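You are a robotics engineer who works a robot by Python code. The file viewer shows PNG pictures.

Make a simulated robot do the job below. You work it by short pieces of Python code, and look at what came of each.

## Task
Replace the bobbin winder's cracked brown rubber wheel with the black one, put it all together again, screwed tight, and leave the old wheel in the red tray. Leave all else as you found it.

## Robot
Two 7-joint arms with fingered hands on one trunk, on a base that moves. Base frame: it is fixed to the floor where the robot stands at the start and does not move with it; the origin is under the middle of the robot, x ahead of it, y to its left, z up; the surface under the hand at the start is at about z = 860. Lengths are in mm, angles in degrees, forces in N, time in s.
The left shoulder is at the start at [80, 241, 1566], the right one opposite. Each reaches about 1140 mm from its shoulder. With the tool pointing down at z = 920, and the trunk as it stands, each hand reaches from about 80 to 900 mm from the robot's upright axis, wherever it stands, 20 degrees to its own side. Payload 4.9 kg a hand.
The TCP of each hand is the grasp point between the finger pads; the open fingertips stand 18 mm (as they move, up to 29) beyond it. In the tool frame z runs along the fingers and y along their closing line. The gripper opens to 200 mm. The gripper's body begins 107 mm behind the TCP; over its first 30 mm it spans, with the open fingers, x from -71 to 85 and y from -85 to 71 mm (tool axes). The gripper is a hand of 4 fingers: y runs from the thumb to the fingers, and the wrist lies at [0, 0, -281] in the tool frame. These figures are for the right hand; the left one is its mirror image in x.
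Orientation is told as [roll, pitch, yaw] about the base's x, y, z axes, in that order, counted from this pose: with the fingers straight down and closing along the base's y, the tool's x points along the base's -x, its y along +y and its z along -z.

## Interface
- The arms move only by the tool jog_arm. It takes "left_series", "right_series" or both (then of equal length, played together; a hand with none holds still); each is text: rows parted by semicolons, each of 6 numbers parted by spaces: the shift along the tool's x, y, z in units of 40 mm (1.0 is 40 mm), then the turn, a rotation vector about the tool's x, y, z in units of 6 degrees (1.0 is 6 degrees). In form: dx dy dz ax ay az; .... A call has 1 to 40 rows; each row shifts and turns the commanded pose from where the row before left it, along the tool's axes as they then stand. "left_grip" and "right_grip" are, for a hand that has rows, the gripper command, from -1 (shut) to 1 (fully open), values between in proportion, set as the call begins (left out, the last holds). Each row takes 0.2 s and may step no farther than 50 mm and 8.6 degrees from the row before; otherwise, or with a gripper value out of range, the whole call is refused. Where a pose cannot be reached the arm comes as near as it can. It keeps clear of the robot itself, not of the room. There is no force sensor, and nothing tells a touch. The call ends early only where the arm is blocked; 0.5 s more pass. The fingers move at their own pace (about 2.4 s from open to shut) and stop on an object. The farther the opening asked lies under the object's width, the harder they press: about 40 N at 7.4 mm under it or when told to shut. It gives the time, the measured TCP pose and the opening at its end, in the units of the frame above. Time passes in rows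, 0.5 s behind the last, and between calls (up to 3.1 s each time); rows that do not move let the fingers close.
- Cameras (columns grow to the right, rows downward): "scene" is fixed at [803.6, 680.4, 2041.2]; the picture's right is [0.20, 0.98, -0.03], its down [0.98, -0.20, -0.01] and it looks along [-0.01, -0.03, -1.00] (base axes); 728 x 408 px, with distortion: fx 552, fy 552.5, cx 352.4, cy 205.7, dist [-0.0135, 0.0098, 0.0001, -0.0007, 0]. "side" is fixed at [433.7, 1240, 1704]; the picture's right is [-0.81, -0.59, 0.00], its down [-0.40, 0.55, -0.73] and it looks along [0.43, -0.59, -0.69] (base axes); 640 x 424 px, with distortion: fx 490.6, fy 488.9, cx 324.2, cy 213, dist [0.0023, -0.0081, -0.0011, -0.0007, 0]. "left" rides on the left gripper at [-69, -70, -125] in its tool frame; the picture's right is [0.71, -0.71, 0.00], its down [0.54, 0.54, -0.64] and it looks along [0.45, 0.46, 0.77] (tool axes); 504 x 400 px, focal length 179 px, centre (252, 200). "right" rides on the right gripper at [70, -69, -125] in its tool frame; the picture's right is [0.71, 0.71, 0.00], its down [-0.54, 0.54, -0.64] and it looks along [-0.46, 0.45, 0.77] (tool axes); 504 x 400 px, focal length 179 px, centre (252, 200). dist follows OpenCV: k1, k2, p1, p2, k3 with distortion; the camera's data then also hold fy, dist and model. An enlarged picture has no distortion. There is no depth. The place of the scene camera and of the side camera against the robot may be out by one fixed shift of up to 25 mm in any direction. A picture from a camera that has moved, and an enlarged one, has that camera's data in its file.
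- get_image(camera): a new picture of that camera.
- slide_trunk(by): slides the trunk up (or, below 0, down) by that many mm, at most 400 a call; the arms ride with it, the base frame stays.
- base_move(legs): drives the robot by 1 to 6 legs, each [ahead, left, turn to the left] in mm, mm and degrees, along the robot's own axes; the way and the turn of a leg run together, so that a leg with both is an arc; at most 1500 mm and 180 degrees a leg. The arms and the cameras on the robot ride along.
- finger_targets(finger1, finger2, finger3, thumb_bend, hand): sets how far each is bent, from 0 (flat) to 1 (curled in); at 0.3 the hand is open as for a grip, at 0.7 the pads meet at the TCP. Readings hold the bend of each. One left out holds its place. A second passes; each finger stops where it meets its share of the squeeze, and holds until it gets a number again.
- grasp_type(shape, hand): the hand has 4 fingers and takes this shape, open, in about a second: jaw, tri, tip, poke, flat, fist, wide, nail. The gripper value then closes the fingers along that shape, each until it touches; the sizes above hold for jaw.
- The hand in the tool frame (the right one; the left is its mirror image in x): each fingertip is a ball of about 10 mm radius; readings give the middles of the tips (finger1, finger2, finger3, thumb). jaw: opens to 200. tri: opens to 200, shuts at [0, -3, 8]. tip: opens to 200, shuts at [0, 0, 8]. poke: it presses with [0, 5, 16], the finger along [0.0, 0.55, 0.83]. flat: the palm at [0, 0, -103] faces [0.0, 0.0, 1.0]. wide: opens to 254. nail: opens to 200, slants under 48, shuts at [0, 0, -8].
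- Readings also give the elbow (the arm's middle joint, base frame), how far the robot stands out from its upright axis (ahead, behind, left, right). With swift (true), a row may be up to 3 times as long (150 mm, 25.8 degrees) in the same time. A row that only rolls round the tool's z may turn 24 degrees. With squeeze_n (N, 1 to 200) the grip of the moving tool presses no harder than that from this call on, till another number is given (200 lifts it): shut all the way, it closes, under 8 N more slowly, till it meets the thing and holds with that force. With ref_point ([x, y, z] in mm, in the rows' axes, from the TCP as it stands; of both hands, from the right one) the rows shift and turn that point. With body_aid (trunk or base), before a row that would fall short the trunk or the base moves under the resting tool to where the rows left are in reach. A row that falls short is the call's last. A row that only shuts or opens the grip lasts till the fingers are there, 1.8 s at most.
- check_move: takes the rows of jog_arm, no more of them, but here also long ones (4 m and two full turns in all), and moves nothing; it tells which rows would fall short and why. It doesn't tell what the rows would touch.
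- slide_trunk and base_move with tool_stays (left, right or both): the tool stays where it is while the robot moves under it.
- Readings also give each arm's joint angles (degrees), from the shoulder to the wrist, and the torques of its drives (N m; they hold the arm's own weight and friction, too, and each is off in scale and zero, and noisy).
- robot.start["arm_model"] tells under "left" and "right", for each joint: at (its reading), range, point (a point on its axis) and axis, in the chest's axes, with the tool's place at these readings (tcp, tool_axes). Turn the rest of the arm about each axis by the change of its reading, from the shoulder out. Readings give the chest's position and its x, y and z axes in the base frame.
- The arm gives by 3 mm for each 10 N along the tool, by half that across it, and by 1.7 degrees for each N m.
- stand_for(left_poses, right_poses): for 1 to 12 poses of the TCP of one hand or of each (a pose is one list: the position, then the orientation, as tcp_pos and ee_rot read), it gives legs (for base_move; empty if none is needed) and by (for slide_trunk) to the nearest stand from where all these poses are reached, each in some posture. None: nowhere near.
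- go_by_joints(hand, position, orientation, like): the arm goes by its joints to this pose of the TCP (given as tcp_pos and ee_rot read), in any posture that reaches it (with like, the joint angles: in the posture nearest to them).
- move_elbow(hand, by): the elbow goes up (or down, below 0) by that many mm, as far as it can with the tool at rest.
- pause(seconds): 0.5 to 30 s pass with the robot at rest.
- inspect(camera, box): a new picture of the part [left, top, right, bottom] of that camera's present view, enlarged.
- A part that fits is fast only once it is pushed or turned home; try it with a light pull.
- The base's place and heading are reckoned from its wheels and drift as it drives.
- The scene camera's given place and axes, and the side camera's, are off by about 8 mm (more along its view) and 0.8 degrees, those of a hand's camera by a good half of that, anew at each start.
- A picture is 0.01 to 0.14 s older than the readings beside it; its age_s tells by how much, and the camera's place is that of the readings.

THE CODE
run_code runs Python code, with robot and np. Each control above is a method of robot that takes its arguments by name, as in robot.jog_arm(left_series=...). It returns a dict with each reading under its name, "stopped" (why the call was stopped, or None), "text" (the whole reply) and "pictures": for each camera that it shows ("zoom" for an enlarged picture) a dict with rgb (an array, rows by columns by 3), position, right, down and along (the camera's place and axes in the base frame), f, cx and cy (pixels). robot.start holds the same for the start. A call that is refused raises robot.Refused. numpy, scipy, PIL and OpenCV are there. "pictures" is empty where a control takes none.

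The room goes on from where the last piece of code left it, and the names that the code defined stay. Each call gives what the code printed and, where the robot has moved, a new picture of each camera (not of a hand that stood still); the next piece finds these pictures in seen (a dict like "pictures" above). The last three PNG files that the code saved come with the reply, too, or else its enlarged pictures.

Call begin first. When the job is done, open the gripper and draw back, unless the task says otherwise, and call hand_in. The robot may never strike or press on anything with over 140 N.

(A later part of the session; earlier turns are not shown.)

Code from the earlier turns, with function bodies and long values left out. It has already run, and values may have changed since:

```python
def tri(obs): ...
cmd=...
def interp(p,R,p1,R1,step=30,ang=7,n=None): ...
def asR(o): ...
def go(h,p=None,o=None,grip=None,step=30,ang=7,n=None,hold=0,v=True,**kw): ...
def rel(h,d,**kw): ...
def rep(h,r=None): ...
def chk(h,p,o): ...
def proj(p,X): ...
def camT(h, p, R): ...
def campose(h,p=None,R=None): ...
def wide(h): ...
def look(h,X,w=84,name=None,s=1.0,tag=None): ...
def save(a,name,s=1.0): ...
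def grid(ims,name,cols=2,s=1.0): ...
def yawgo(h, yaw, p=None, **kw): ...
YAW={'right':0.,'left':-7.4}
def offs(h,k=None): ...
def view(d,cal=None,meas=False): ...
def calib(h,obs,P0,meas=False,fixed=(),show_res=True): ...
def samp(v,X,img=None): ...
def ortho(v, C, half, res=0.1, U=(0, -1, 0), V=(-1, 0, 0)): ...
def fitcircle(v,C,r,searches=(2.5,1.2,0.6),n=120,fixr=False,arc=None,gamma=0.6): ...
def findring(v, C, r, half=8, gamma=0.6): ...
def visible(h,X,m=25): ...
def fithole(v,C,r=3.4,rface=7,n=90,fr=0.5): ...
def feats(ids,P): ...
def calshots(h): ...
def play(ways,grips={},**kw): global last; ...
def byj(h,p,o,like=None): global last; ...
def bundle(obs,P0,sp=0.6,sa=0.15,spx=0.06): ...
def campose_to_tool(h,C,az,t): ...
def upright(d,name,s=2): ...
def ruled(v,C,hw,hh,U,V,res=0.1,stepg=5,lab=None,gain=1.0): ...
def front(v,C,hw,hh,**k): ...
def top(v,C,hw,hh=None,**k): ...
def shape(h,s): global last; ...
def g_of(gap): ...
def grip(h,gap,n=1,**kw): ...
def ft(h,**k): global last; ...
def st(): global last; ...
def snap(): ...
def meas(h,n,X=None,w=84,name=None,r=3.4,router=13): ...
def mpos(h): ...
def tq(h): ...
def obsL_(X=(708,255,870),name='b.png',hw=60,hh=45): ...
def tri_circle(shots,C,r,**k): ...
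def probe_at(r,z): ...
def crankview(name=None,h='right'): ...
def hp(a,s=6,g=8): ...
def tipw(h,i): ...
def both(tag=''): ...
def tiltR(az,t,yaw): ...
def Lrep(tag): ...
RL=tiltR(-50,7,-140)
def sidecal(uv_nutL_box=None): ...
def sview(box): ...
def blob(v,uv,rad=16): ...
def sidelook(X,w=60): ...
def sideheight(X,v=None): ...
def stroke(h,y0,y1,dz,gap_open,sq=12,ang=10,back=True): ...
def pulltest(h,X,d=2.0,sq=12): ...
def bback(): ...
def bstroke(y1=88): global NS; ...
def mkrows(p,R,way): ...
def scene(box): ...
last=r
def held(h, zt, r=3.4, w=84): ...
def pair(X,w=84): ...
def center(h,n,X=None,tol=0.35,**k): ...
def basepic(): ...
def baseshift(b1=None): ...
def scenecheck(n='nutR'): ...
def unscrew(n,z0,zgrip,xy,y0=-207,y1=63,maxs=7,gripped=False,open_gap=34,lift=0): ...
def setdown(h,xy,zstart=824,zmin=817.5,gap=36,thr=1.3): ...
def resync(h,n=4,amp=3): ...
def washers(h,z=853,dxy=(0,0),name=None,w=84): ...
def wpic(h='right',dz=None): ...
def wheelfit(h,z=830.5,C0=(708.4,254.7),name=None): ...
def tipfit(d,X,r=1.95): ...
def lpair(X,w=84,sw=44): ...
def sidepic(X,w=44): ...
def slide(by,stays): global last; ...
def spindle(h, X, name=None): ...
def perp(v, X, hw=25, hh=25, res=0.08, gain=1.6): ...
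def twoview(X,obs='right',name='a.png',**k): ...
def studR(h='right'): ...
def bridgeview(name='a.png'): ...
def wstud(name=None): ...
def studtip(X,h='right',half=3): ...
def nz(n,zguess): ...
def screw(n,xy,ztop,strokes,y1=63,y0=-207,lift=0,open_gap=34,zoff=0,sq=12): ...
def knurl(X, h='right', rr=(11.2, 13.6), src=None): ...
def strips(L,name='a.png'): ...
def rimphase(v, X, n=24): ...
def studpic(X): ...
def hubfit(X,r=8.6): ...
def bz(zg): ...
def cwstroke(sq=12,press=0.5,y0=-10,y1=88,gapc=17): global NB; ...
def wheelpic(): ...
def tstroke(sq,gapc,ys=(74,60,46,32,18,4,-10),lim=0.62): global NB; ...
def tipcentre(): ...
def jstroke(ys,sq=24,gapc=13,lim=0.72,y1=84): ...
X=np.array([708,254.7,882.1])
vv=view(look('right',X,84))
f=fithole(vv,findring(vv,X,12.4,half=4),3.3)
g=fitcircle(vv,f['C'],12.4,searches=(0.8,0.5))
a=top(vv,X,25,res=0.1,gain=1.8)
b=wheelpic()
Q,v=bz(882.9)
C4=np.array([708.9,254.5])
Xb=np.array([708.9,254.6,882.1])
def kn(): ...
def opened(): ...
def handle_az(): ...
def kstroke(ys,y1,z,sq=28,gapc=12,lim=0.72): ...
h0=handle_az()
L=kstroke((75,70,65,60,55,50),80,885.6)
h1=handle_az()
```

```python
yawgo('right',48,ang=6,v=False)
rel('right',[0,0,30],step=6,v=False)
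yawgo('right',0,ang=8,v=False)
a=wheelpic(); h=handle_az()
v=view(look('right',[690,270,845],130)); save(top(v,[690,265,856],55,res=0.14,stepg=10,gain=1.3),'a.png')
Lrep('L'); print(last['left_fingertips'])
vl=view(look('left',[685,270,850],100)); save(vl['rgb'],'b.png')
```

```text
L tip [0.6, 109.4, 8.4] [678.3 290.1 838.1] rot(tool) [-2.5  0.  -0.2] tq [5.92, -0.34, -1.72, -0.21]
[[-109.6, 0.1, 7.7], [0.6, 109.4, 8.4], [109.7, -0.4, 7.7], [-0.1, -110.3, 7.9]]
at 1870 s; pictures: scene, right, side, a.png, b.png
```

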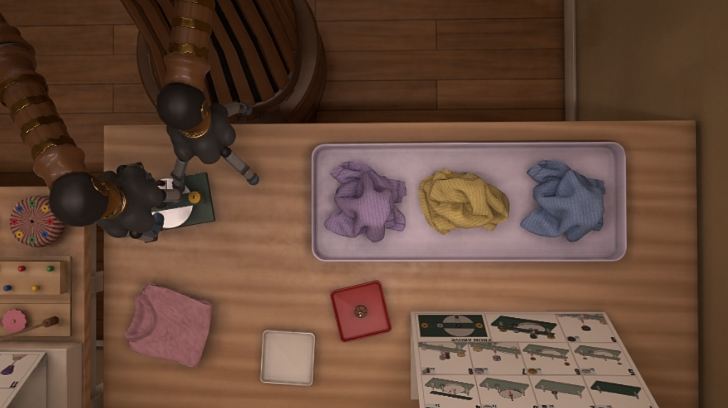

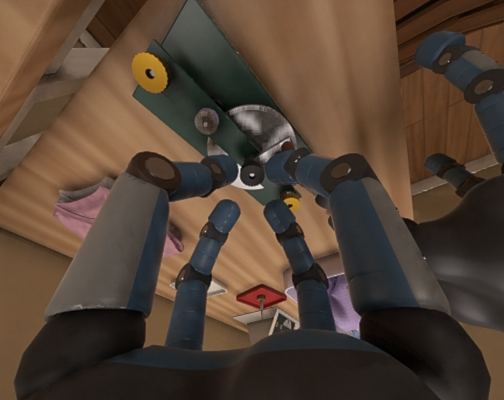

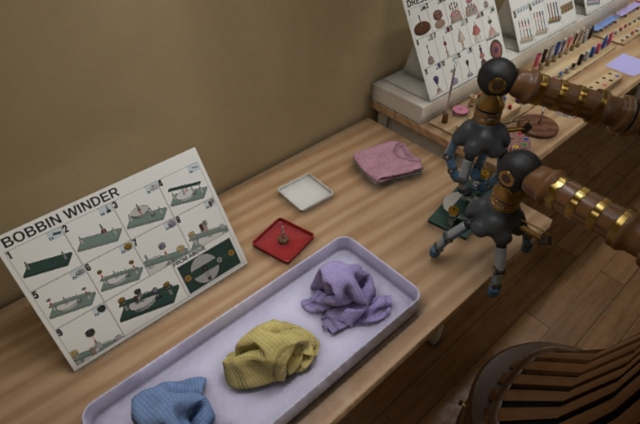

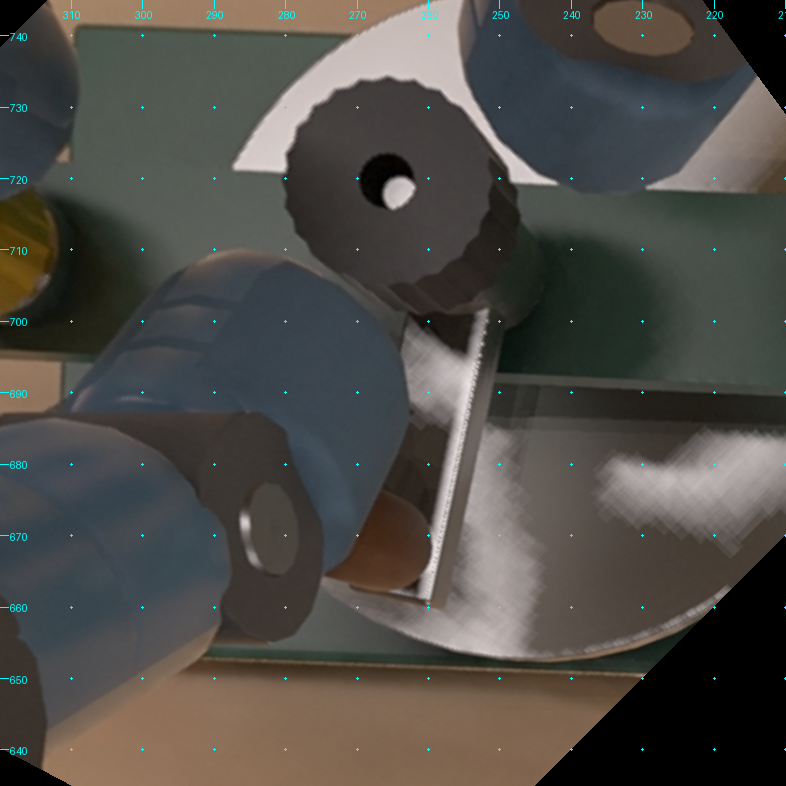

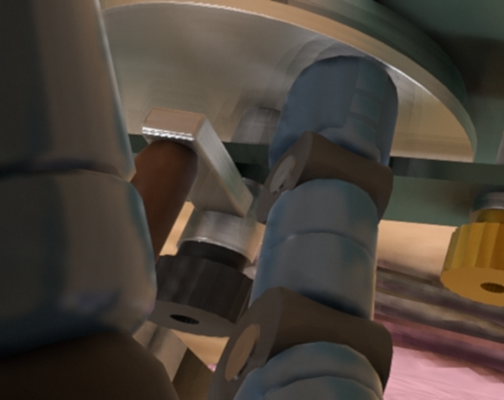

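```python
go('right',grip=g_of(36),v=False,hold=1)
yawgo('right',34,[*C4,905],ang=8,v=False)
go('right',[*C4,893],step=4,v=False)
resync('right',n=4,amp=2)
vv=view(look('right',Xb,84)); f=fithole(vv,findring(vv,Xb,12.4,half=4),3.3); print(f['C'],cmd['right'][0])
t0=np.array(tq('right')); l0=np.array(tq('left'))
go('right',[*f['C'][:2],886.0],step=3); print((np.array(tq('right'))-t0).round(1),(np.array(tq('left'))-l0).round(1))
vv=view(look('right',Xb,84)); f=fithole(vv,findring(vv,Xb,12.4,half=4),3.3); print(f['C'],cmd['right'][0])
C4=0.5*(f['C'][:2]+cmd['right'][0][:2])
a=wheelpic(); vl=view(look('left',[685,270,860],110)); save(vl['rgb'],'b.png'); save(a,'a.png')
```

```text
resync [-1.16 -0.94 -0.25] [0.47 0.63 0.8 ] rot [-0.03  0.22 -0.2 ]
[707.69 252.37 882.1 ] [707.75 253.55 892.75]
r cmd [707.7 252.4 886. ] [ 0.  0. 34.] err [1.  1.6 0.1] [-0.   0.2 -0.3] gap 36.2 J [-5.0, 3.0, -24.2, 94.0, 1.3, -96.8, -101.8]
[-0.2 -1.3 -0.3 -0.1  0.2 -0.2 -0. ] [ 0.   0.2 -1.   0.3  0.1  0.1 -0. ]
[707.06 251.41 882.1 ] [707.69 252.35 885.99]
at 1877 s; pictures: scene, right, side, b.png, a.png
```

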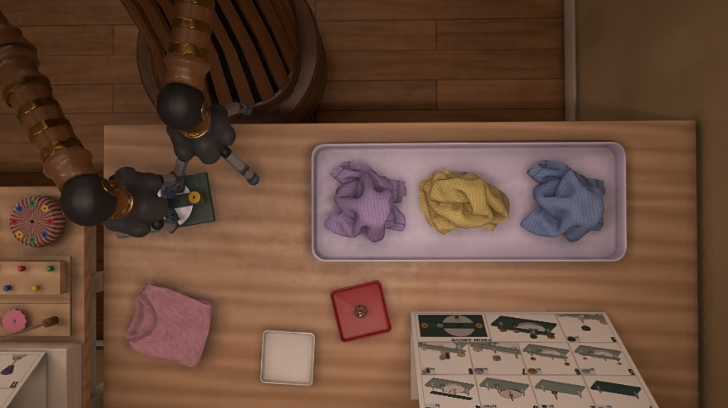

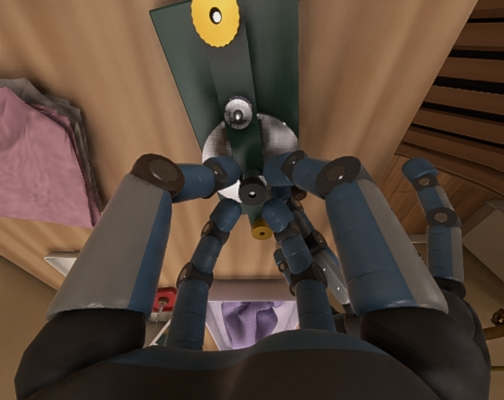

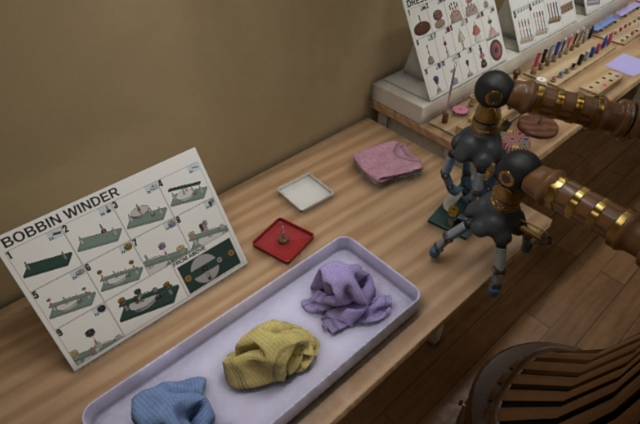

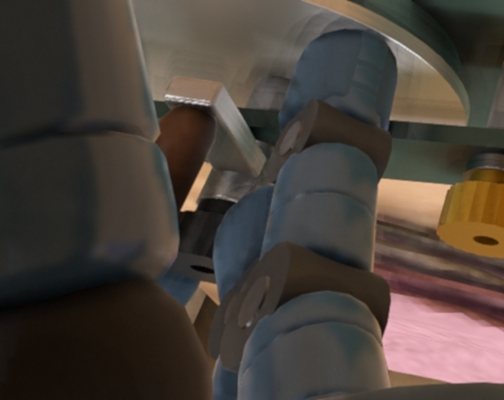

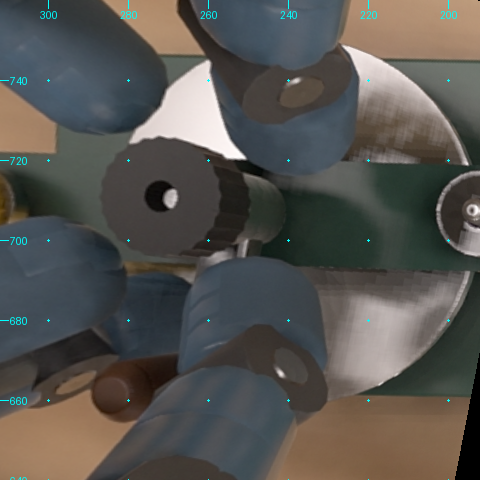

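```python
Xb=np.array([707.2,251.6,882.1])
def kstroke(ys,y1,z,sq=28,gapc=12,lim=0.72,og=38):
    assert opened()
    yawgo('right',y1,[*C4,z],ang=8,v=False); L=[kn()]; LP=[]
    go('right',grip=g_of(gapc),v=False,hold=3,squeeze_n=sq); c,T=tipcentre(); print('centre',c.round(1),'tipz',T[:,2],'gap',last['right_finger_gap']); L.append(kn())
    for i,y in enumerate(ys):
        yawgo('right',y,ang=3,v=False); t=tq('right'); tp=tipw('left',1); _,T=tipcentre()
        lat=np.array([T[0,1],T[1,0],T[2,1],T[3,0]]); L.append(kn())
        print(y,'tq7',t[6],'gap',last['right_finger_gap'],'lat',lat,'err',(mpos('right')-cmd['right'][0]).round(1),'Ltip',tp.round(1),last['left_fingertips'][1][0],tq('left')[6],flush=True)
        stop=t[6]>lim or max(np.abs(lat))>5 or abs(last['left_fingertips'][1][0])>6
        if i%2==1 or stop or y==ys[-1]: LP.append(look('left',[680,275,855],84)['rgb'])
        if stop: break
    go('right',grip=g_of(og),v=False,hold=2); L.append(kn()); print('opened',opened())
    return L,LP
L,LP=kstroke((30,26,22,18,14,10,6,2),34,886.0)
strips(L); grid(LP,'b.png')
```

```text
centre [-0.8  1.1  0. ] tipz [5.9 6.  7.  6. ] gap 22.5
30 tq7 0.23 gap 22.5 lat [-0.9  0.8 -0.1  0. ] err [0.7 2.  0. ] Ltip [678.1 289.9 837.7] 0.6 -0.06
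26 tq7 0.31 gap 22.5 lat [-0.9  2.6  0.6  0. ] err [ 0.9  2.  -0.1] Ltip [677.9 289.9 837.7] 0.6 -0.04
22 tq7 0.35 gap 22.6 lat [-2.7  2.6  1.7  0. ] err [ 1.   2.  -0.1] Ltip [677.8 289.9 837.7] 0.6 -0.11
18 tq7 0.47 gap 22.4 lat [-2.7  3.   1.7  0. ] err [ 0.9  1.9 -0.1] Ltip [678.  290.  837.8] 0.6 -0.24
14 tq7 0.47 gap 23.0 lat [-2.7  1.6  1.7  0. ] err [ 0.7  2.1 -0.2] Ltip [680.1 291.3 838.7] 1.8 -0.34
10 tq7 0.53 gap 23.0 lat [1.4 0.9 0.  0. ] err [0.4 2.2 0. ] Ltip [682.4 292.1 838.7] 1.8 -0.38
6 tq7 0.5 gap 22.6 lat [ 3.6 -4.8 -4.1  0. ] err [-1.6  1.4 -1.8] Ltip [681.9 290.8 838.7] 0.5 -0.39
2 tq7 0.39 gap 22.4 lat [ 2.9 -3.1 -2.9  0. ] err [ 0.8  2.  -0.7] Ltip [680.3 290.2 838.1] -0.8 -0.21
opened True
at 1889 s; pictures: scene, right, side, a.png, b.png
```

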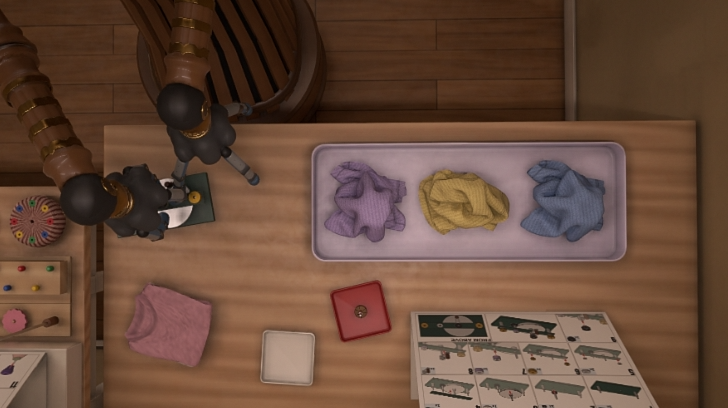

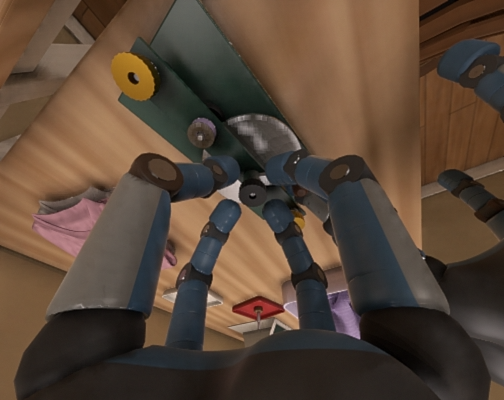

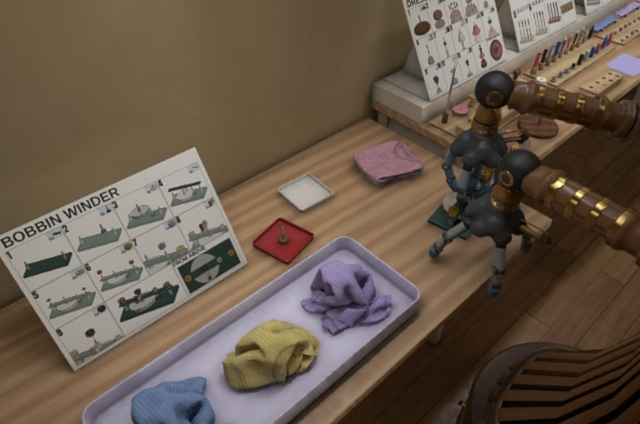

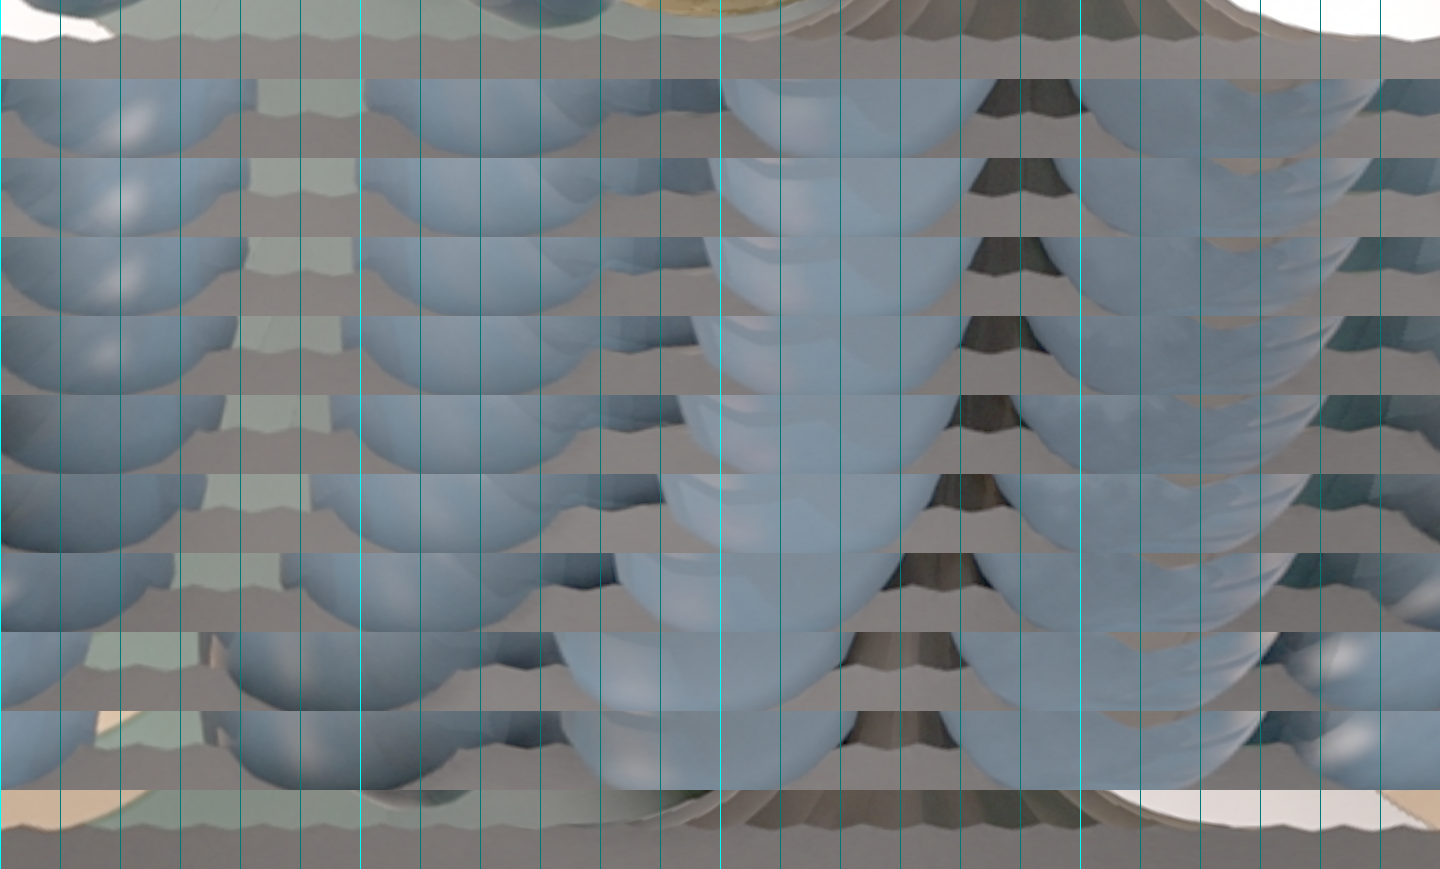

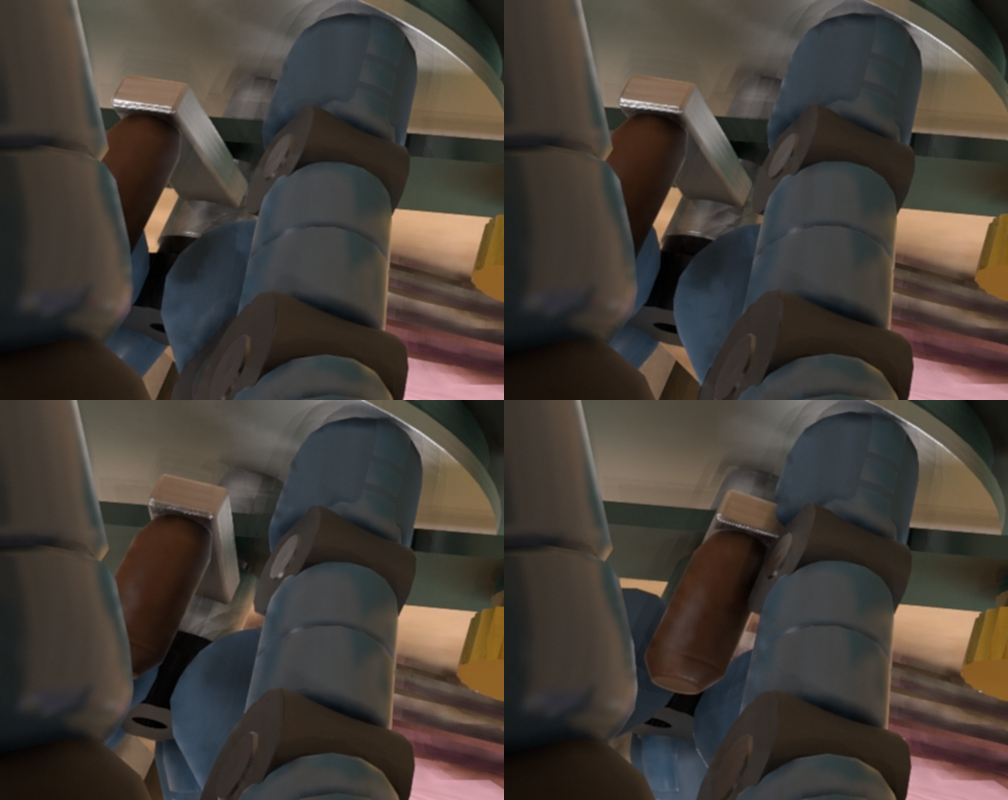

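```python
yawgo('right',10,ang=8,v=False)
vv=view(look('right',Xb,84)); f=fithole(vv,findring(vv,Xb,12.4,half=4),3.3); print(f['C'],cmd['right'][0],mpos('right'))
v=view(look('right',[680,280,870],130)); a=top(v,[685,275,886],40,res=0.16,stepg=10,gain=1.5); b=top(v,[685,275,856],40,res=0.16,stepg=10,gain=1.5)
grid([a,b],'a.png')
vl=view(look('left',[680,275,860],84)); 
grid([top(vl,[680,275,886],30,res=0.12,stepg=10,gain=1.6),top(vl,[680,275,856],30,res=0.12,stepg=10,gain=1.6)],'b.png')
```

```text
[706.85 252.74 882.1 ] [707.37 251.89 885.99] [709.5 251.6 886.4]
at 1889 s; pictures: scene, right, side, a.png, b.png
```

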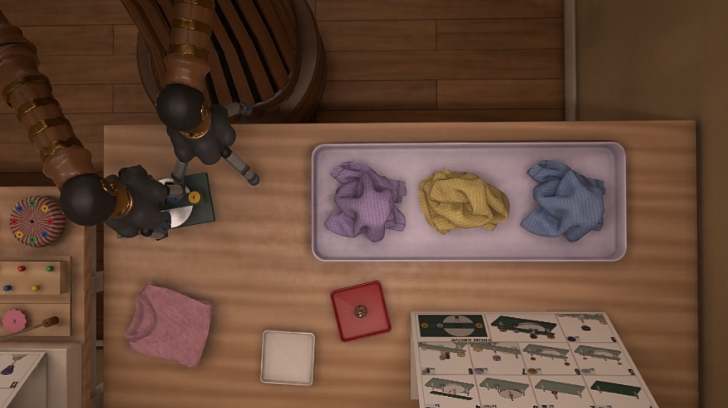

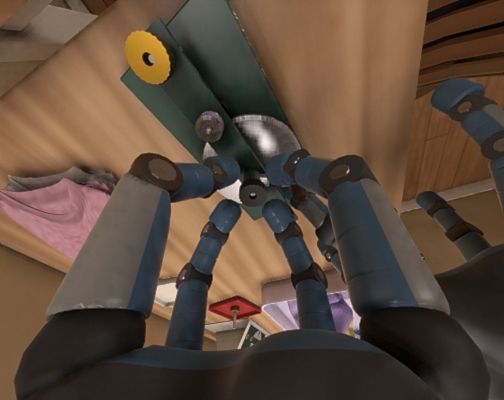

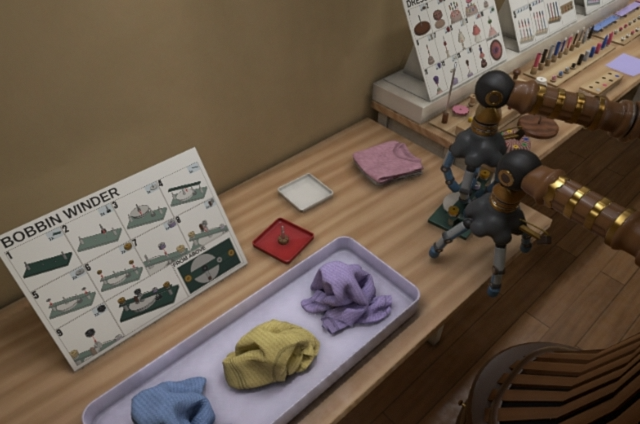

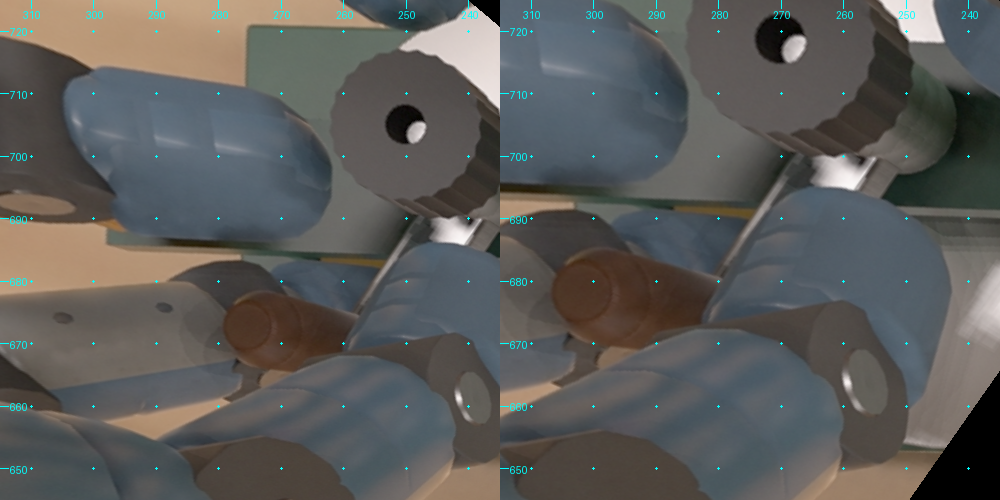

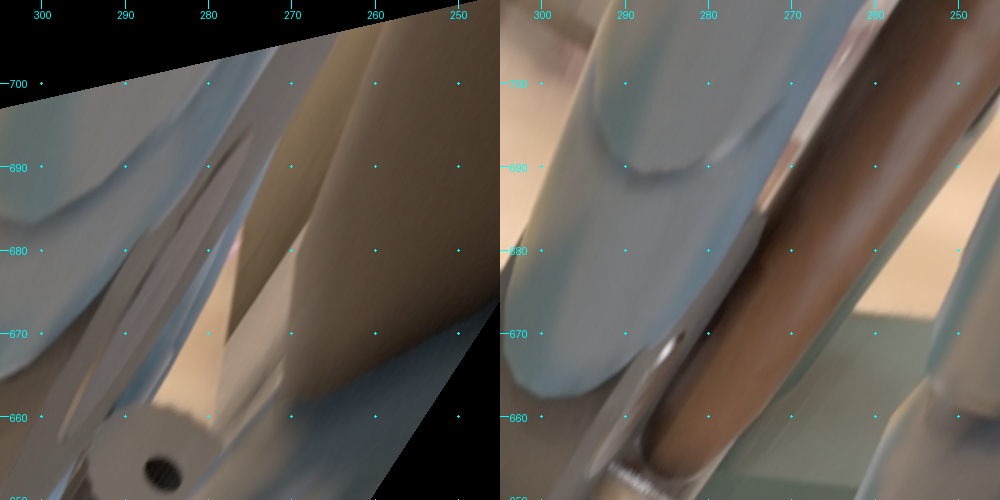

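```python
C4=np.array([707.0,252.4]); Xb=np.array([707,252.5,882.1])
L,LP=kstroke((24,20,16,12,8,4,0,-4),28,886.0,og=36)
strips(L); grid(LP,'b.png')
```

```text
centre [-0.7  0.5  0. ] tipz [5.9 7.2 7.2 7.1] gap 22.5
24 tq7 0.42 gap 22.5 lat [-1.   1.   0.8  0.6] err [ 0.7  2.5 -2.3] Ltip [681.7 291.2 837. ] 0.2 -0.36
20 tq7 0.52 gap 22.6 lat [-2.3  2.   0.8  0.6] err [ 0.7  2.4 -2.5] Ltip [681.6 291.2 837.3] 0.2 -0.51
16 tq7 0.54 gap 22.6 lat [-2.3  2.  -0.1  0.6] err [ 0.5  2.4 -2.3] Ltip [682.  291.5 837.2] 0.2 -0.39
12 tq7 0.55 gap 22.6 lat [-0.9  2.  -0.1  0.6] err [ 0.6  2.5 -2.4] Ltip [683.  292.4 838. ] 1.3 -0.4
8 tq7 0.61 gap 23.0 lat [ 0.1  1.1 -8.9  0.1] err [ 0.8 -0.1 -0.5] Ltip [681.9 291.9 838.2] 0.4 -0.6
opened True
at 1898 s; pictures: scene, side, a.png, b.png
```

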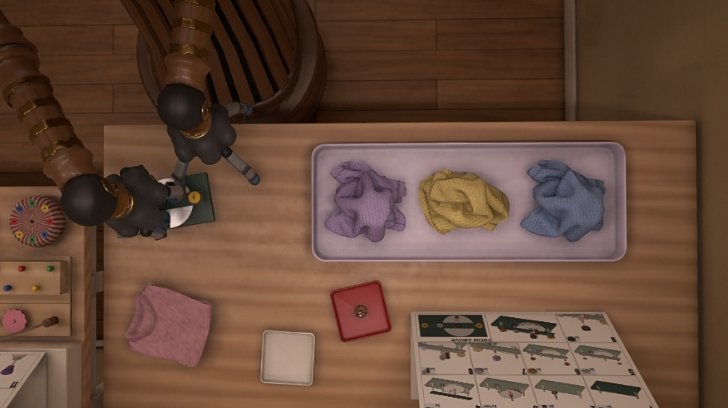

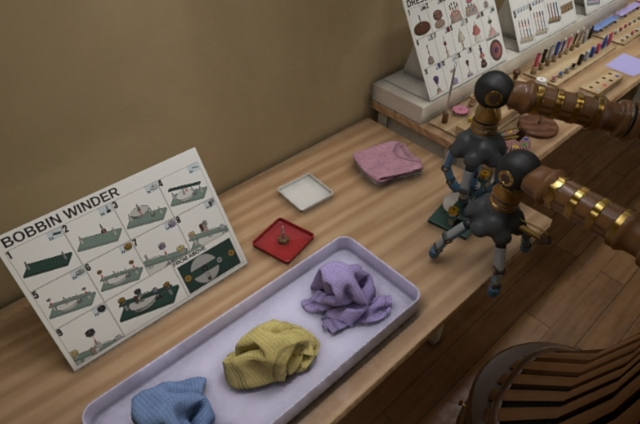

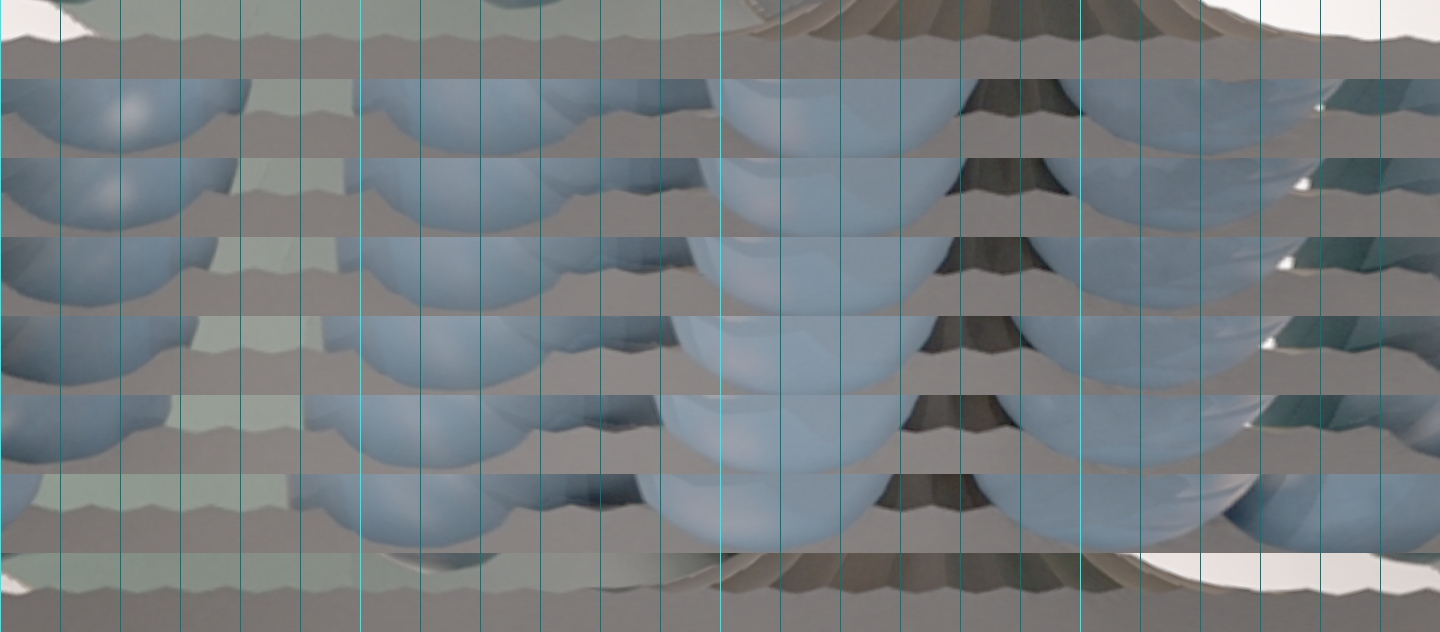

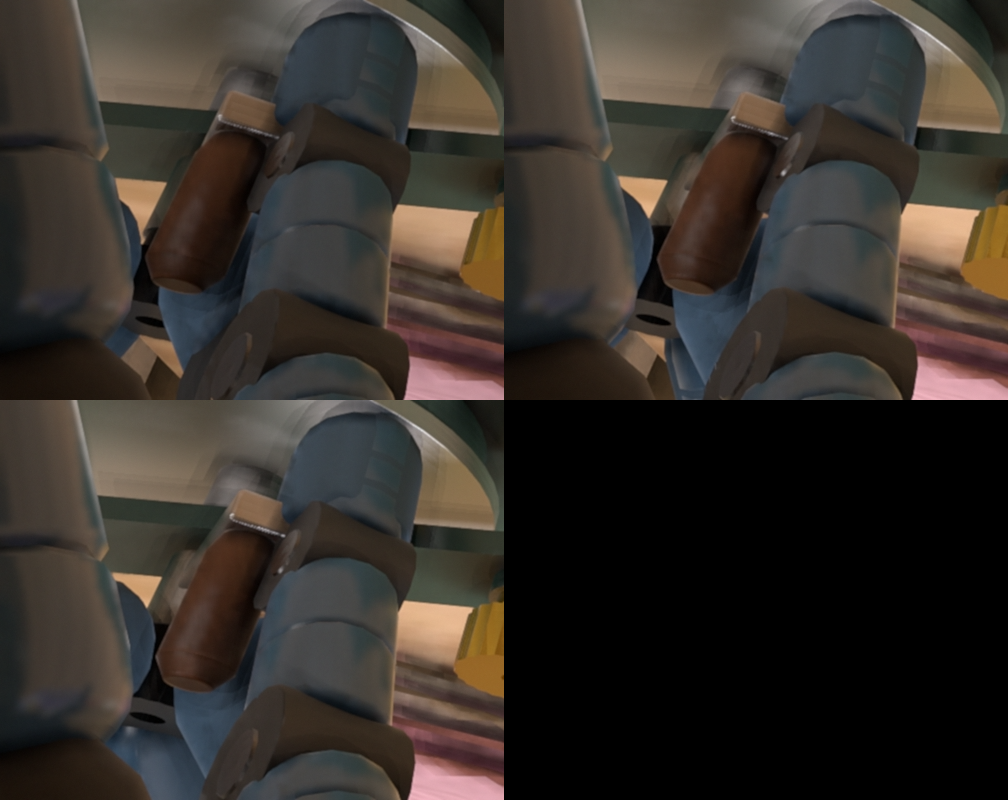

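```python
C4=np.array([707.2,252.3])
for k in range(2):
    L,LP=kstroke((24,20,16,12,8,4,0,-4),28,886.8,sq=24,gapc=13,lim=0.69,og=36)
    if k==0: L0=L
    if tq('right')[6]>0.69: break
strips(L0,'b.png'); strips(L); save(LP[-1],'c.png')
```

```text
centre [-0.3  0.8  0. ] tipz [6.3 7.  6.1 6. ] gap 22.9
24 tq7 0.43 gap 22.9 lat [-1.5  1.1  1.  -0.6] err [ 1.1  1.7 -0.8] Ltip [680.7 289.5 836.7] 0.1 -0.34
20 tq7 0.46 gap 23.1 lat [-1.5  2.7  1.2 -0.6] err [ 1.3  1.7 -0.9] Ltip [680.6 289.7 837.1] 0.1 -0.34
16 tq7 0.61 gap 23.0 lat [-1.5  2.7  1.2 -0.6] err [ 1.   1.6 -0.9] Ltip [681.2 290.3 837.1] 0.1 -0.42
12 tq7 0.62 gap 23.0 lat [-1.5  2.7  1.  -0.6] err [ 1.   1.7 -1. ] Ltip [681.5 290.7 838.5] 0.8 -0.48
8 tq7 0.72 gap 23.0 lat [-1.5  2.7  1.   0.2] err [ 1.   1.7 -1. ] Ltip [684.3 294.1 837. ] 0.8 -0.72
opened True
centre [-0.7  0.3  0. ] tipz [5.6 7.2 6.4 6.4] gap 23.7
24 tq7 0.41 gap 23.7 lat [0.5 0.8 1.4 0.7] err [ 0.8  1.9 -1.2] Ltip [680.7 290.5 838.4] -0.2 -0.43
20 tq7 0.45 gap 23.6 lat [-1.1  1.2  2.7  0.7] err [ 0.8  2.  -1. ] Ltip [680.8 290.8 838.6] -0.2 -0.37
16 tq7 0.57 gap 23.6 lat [-1.1  3.1  3.   0.7] err [ 1.   1.9 -1. ] Ltip [680.9 290.9 838.8] -0.2 -0.37
12 tq7 0.61 gap 23.2 lat [-1.1  3.1  2.2  0.7] err [ 1.   1.9 -0.9] Ltip [683.1 292.3 838.9] 0.9 -0.52
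8 tq7 0.68 gap 22.8 lat [-1.1  2.   2.2 -0.1] err [ 0.8  1.7 -0.8] Ltip [684.4 294.3 837.8] 2.7 -0.79
4 tq7 0.65 gap 23.5 lat [ 1.2 -1.1  0.7  0.4] err [ 0.4  1.7 -1.3] Ltip [682.9 293.1 837.7] -0.1 -0.85
0 tq7 0.64 gap 23.6 lat [ 1.2 -1.1  0.7  0.4] err [-0.7  2.3 -1. ] Ltip [683.6 295.2 838.5] -0.2 -0.84
-4 tq7 0.64 gap 23.8 lat [1.2 0.5 0.7 0.4] err [-0.4  2.1 -1.2] Ltip [683.9 295.2 838.4] -0.2 -1.01
opened True
at 1918 s; pictures: scene, right, side, b.png, a.png, c.png
```

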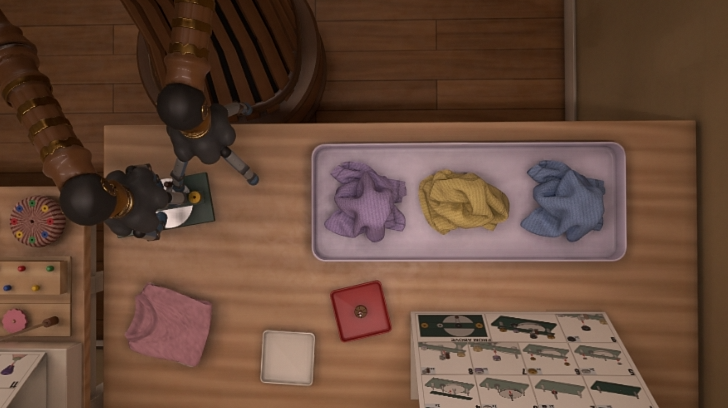

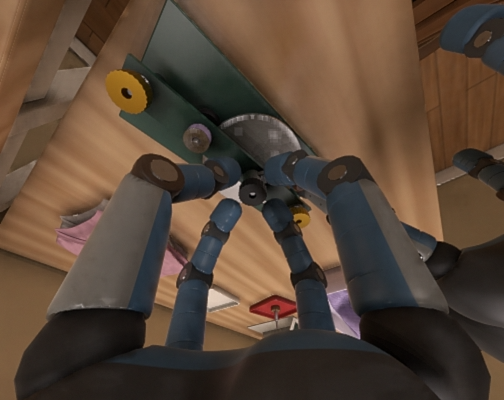

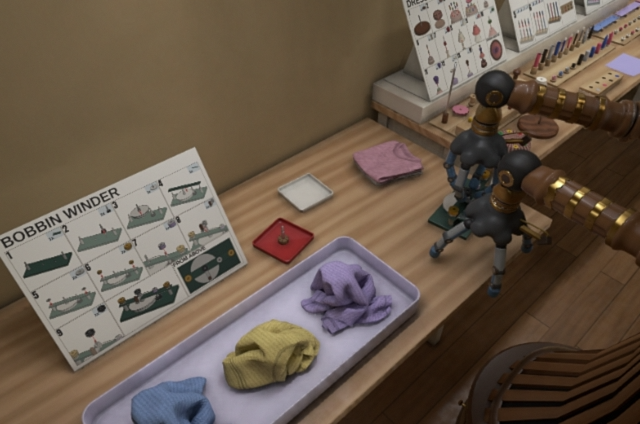

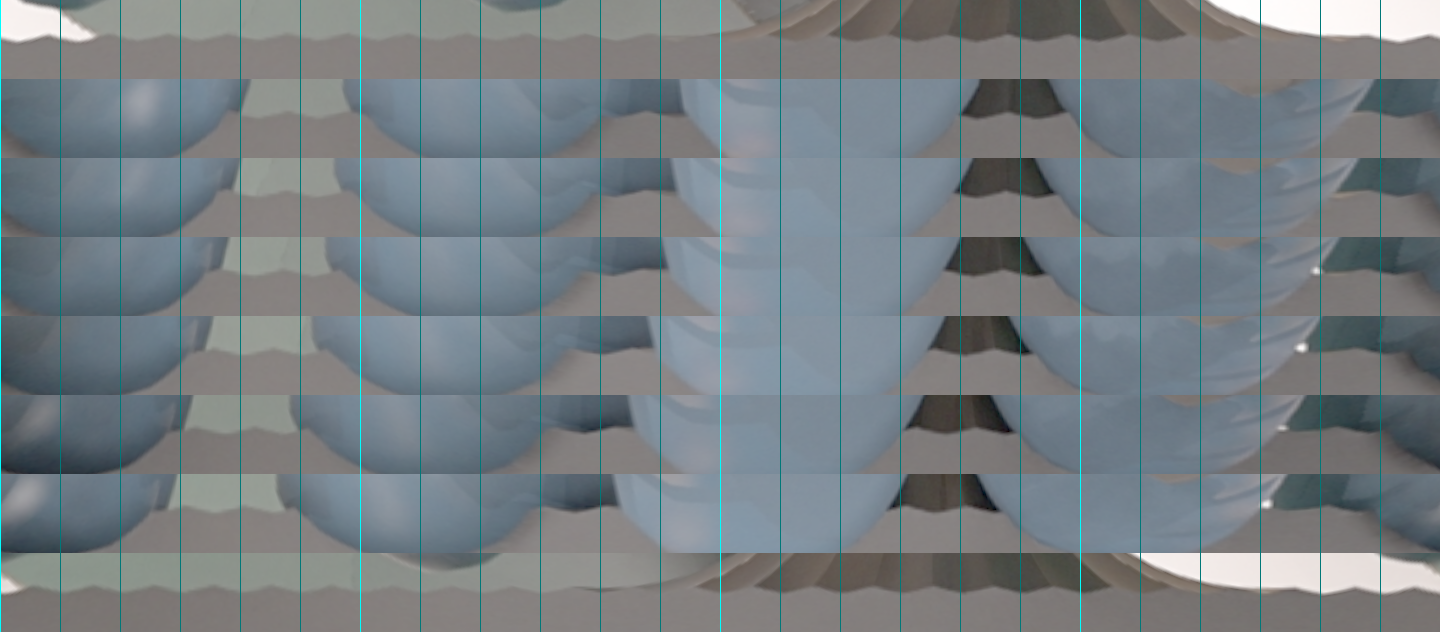

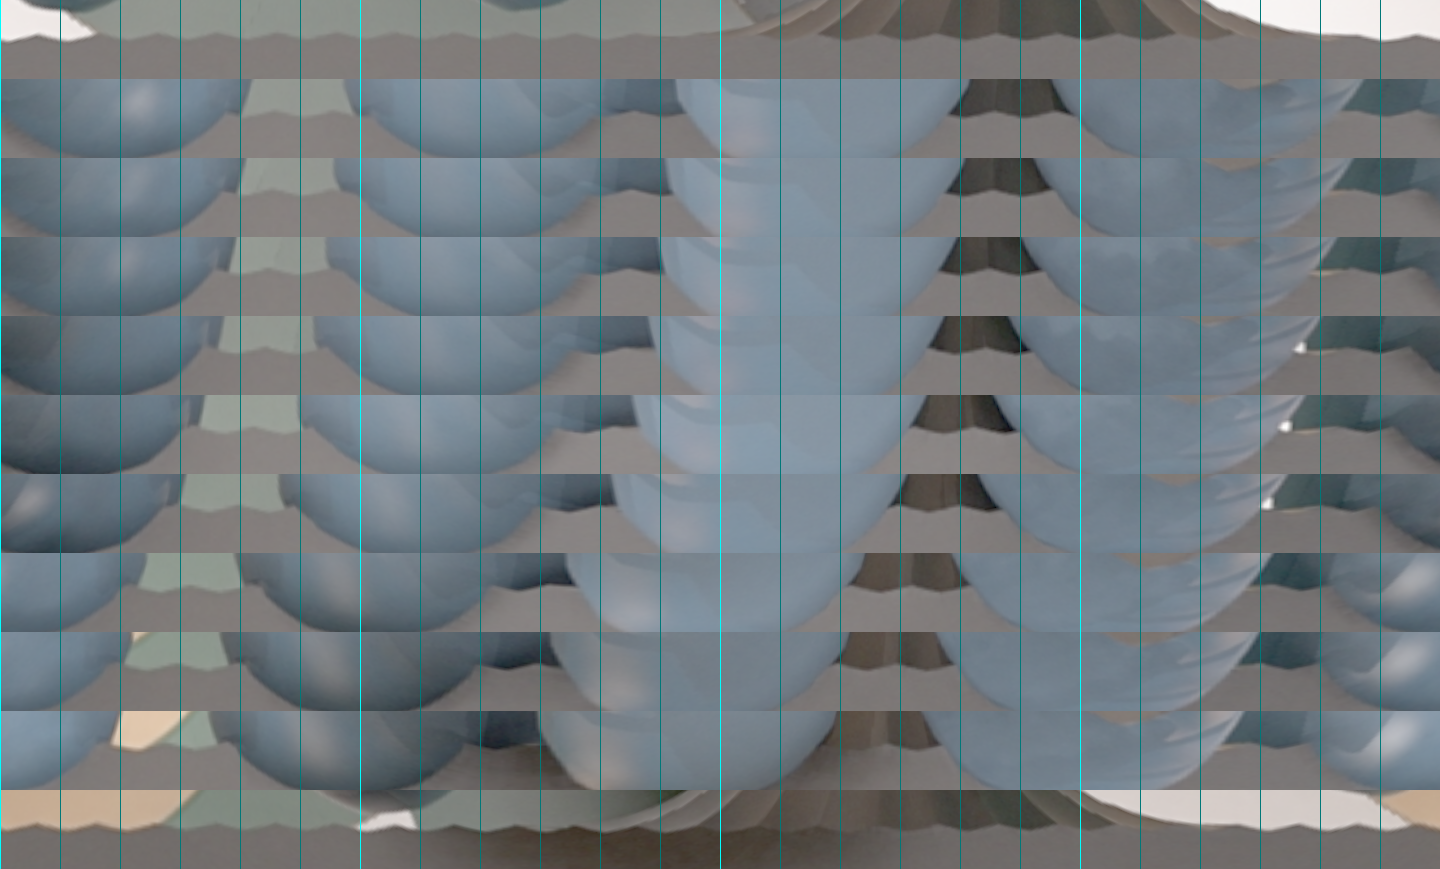

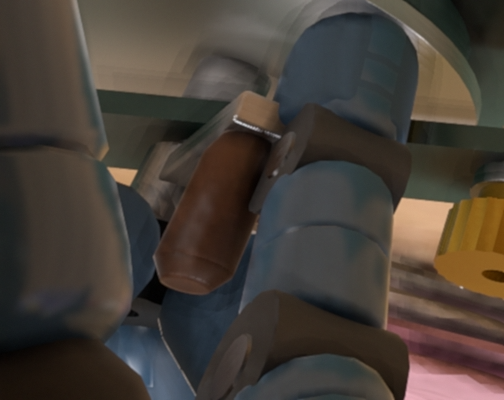

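```python
rel('right',[0,0,45],step=8,v=False)
go('left',probe_at(49,836),RL,step=3,v=False); Lrep('a')
go('left',probe_at(54,843),RL,step=3,v=False); Lrep('b')
go('left',probe_at(72,862),RL,step=6,v=False)
go('left',probe_at(120,880),RL,step=15,v=False)
go('left',probe_at(170,960),RL,step=20,v=False)
go('left',[470,600,965],[0,0,-170],step=25,grip=g_of(60),v=False)
go('left',[450,700,930],[0,0,-170],step=25); YAW['left']=-170
yawgo('right',45,[708.4,254.7,960],ang=8,grip=g_of(110))
v=view(look('right',[708,235,860],200)); save(top(v,[708,235,866],110,res=0.25,stepg=20,gain=1.4),'a.png')
s=sidelook([705,240,850],80); save(s['rgb'],'b.png')
X1,_=nz('nutR',869); X2,_=nz('nutL',868.3); Q,_=bz(882.9); print(X1,X2,Q)
```

```text
a tip [1.4, 108.3, 9.0] [678.1 291.6 838.7] rot(tool) [-1.1 -0.   0. ] tq [9.36, -0.55, -1.07, -0.05]
b tip [0.0, 107.2, 9.1] [673.1 296.4 842.3] rot(tool) [-0.2  0.  -0.1] tq [11.64, 0.01, -0.27, 0.05]
l cmd [450. 700. 930.] [   0.   -0. -170.] err [2.9 1.7 1.1] [ 0.  -0.  -0.1] gap 62.0 J [-4.6, -45.0, 24.9, 130.4, 17.4, -88.2, -86.8]
r cmd [708.4 254.7 960. ] [ 0.  0. 45.] err [ 1.   0.9 -1.3] [-0.   0.1  0.1] gap 109.3 J [-5.6, 4.4, -24.0, 102.5, 2.0, -106.7, -112.5]
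[704.1  140.43 869.45] [710.12 324.66 868.54] [707.57 254.68 882.93]
at 1932 s; pictures: scene, right, left, side, a.png, b.png
```

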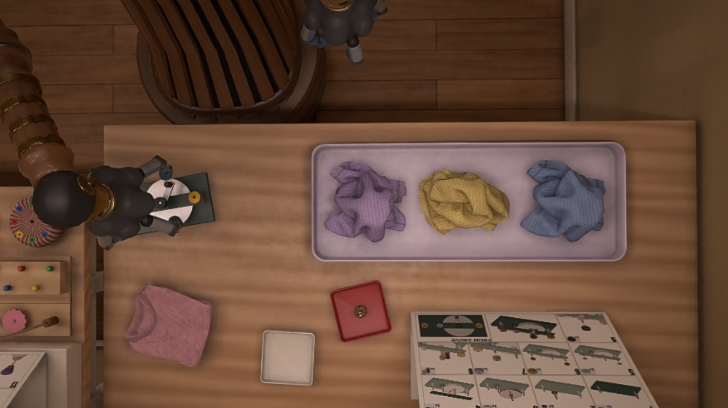

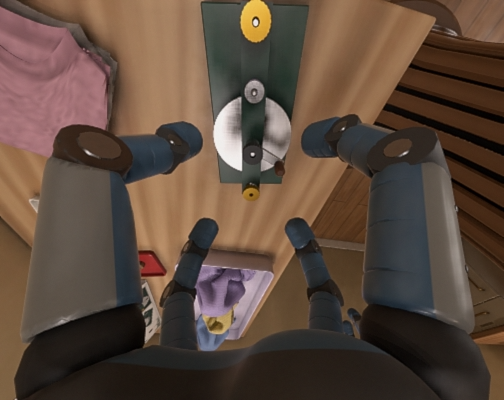

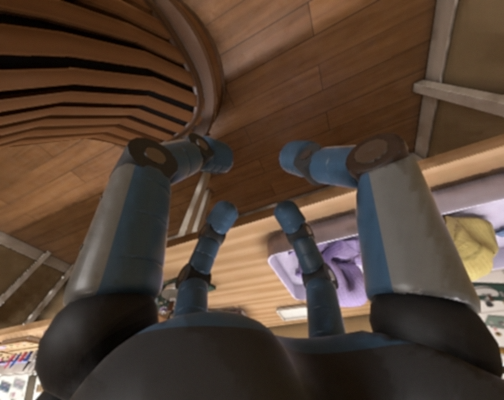

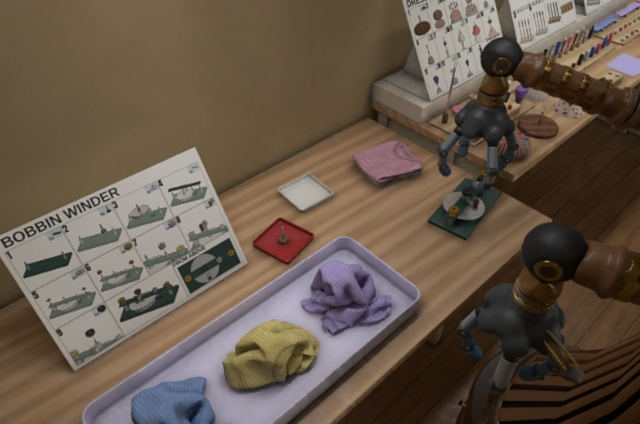

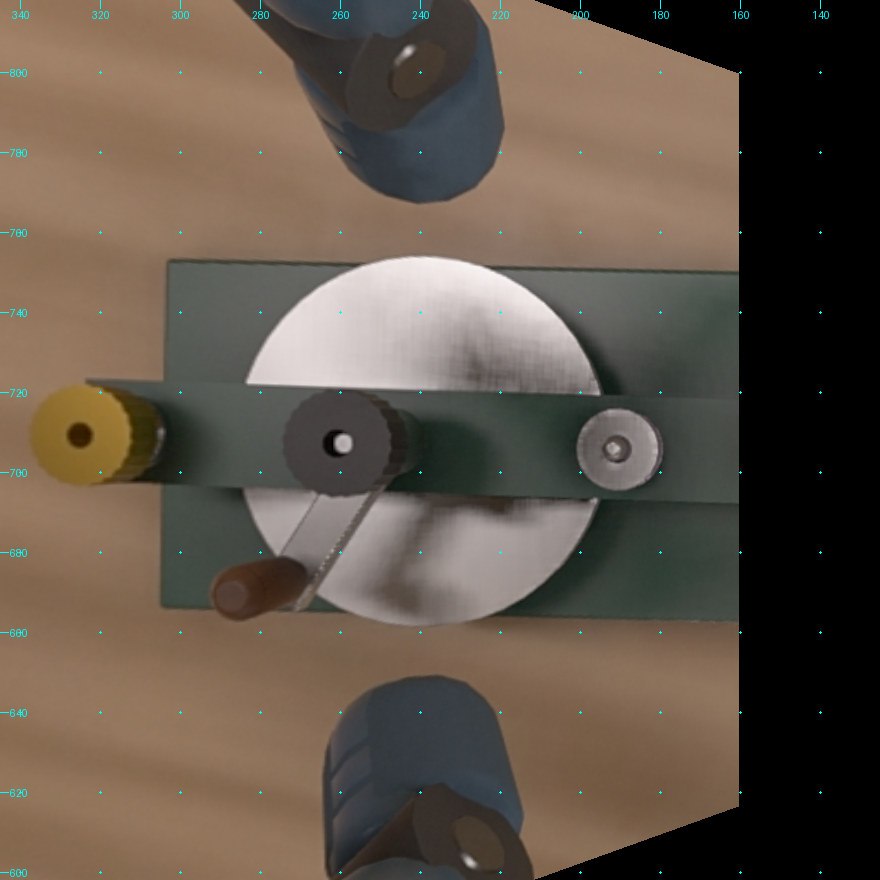

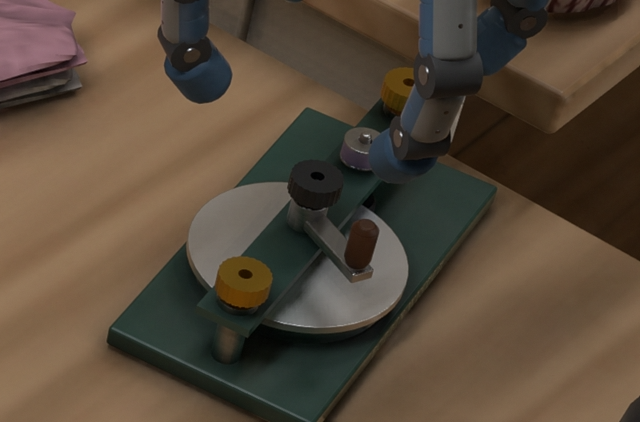

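```python
def wind(az,r=41.0,c=(707.5,254.2)): return np.array([c[0]+r*np.cos(np.radians(az)),c[1]+r*np.sin(np.radians(az))])
Xb=np.array([707.5,254.0,882.1])
yawgo('right',12.5,[*wind(147.5),920],ang=8,grip=g_of(30),hold=3)
resync('right',n=4,amp=2)
X=np.array([*wind(147.5),886]); v=view(look('right',X,84)); a=top(v,X,20,res=0.08,gain=1.6)
v2=view(look('right',[707,193,863],84)); b=top(v2,[706.5,192.7,863.3],20,res=0.08,gain=1.3)
k0=kn()
grid([a,b],'a.png'); print(cmd['right'][0])
S_before=sidelook([700,205,830],40); save(S_before['rgb'],'b.png')
```

```text
r cmd [672.9 276.2 920. ] [ 0.   0.  12.5] err [-0.3  2.  -2. ] [ 0.   0.3 -0.1] gap 28.4 J [-7.9, 0.0, -24.5, 101.4, 0.2, -101.5, -77.5]
resync [ 0.49  1.28 -0.22] [0.46 0.43 0.7 ] rot [ 0.04  0.27 -0.1 ]
[673.42 277.52 919.77]
at 1937 s; pictures: scene, right, side, a.png, b.png
```

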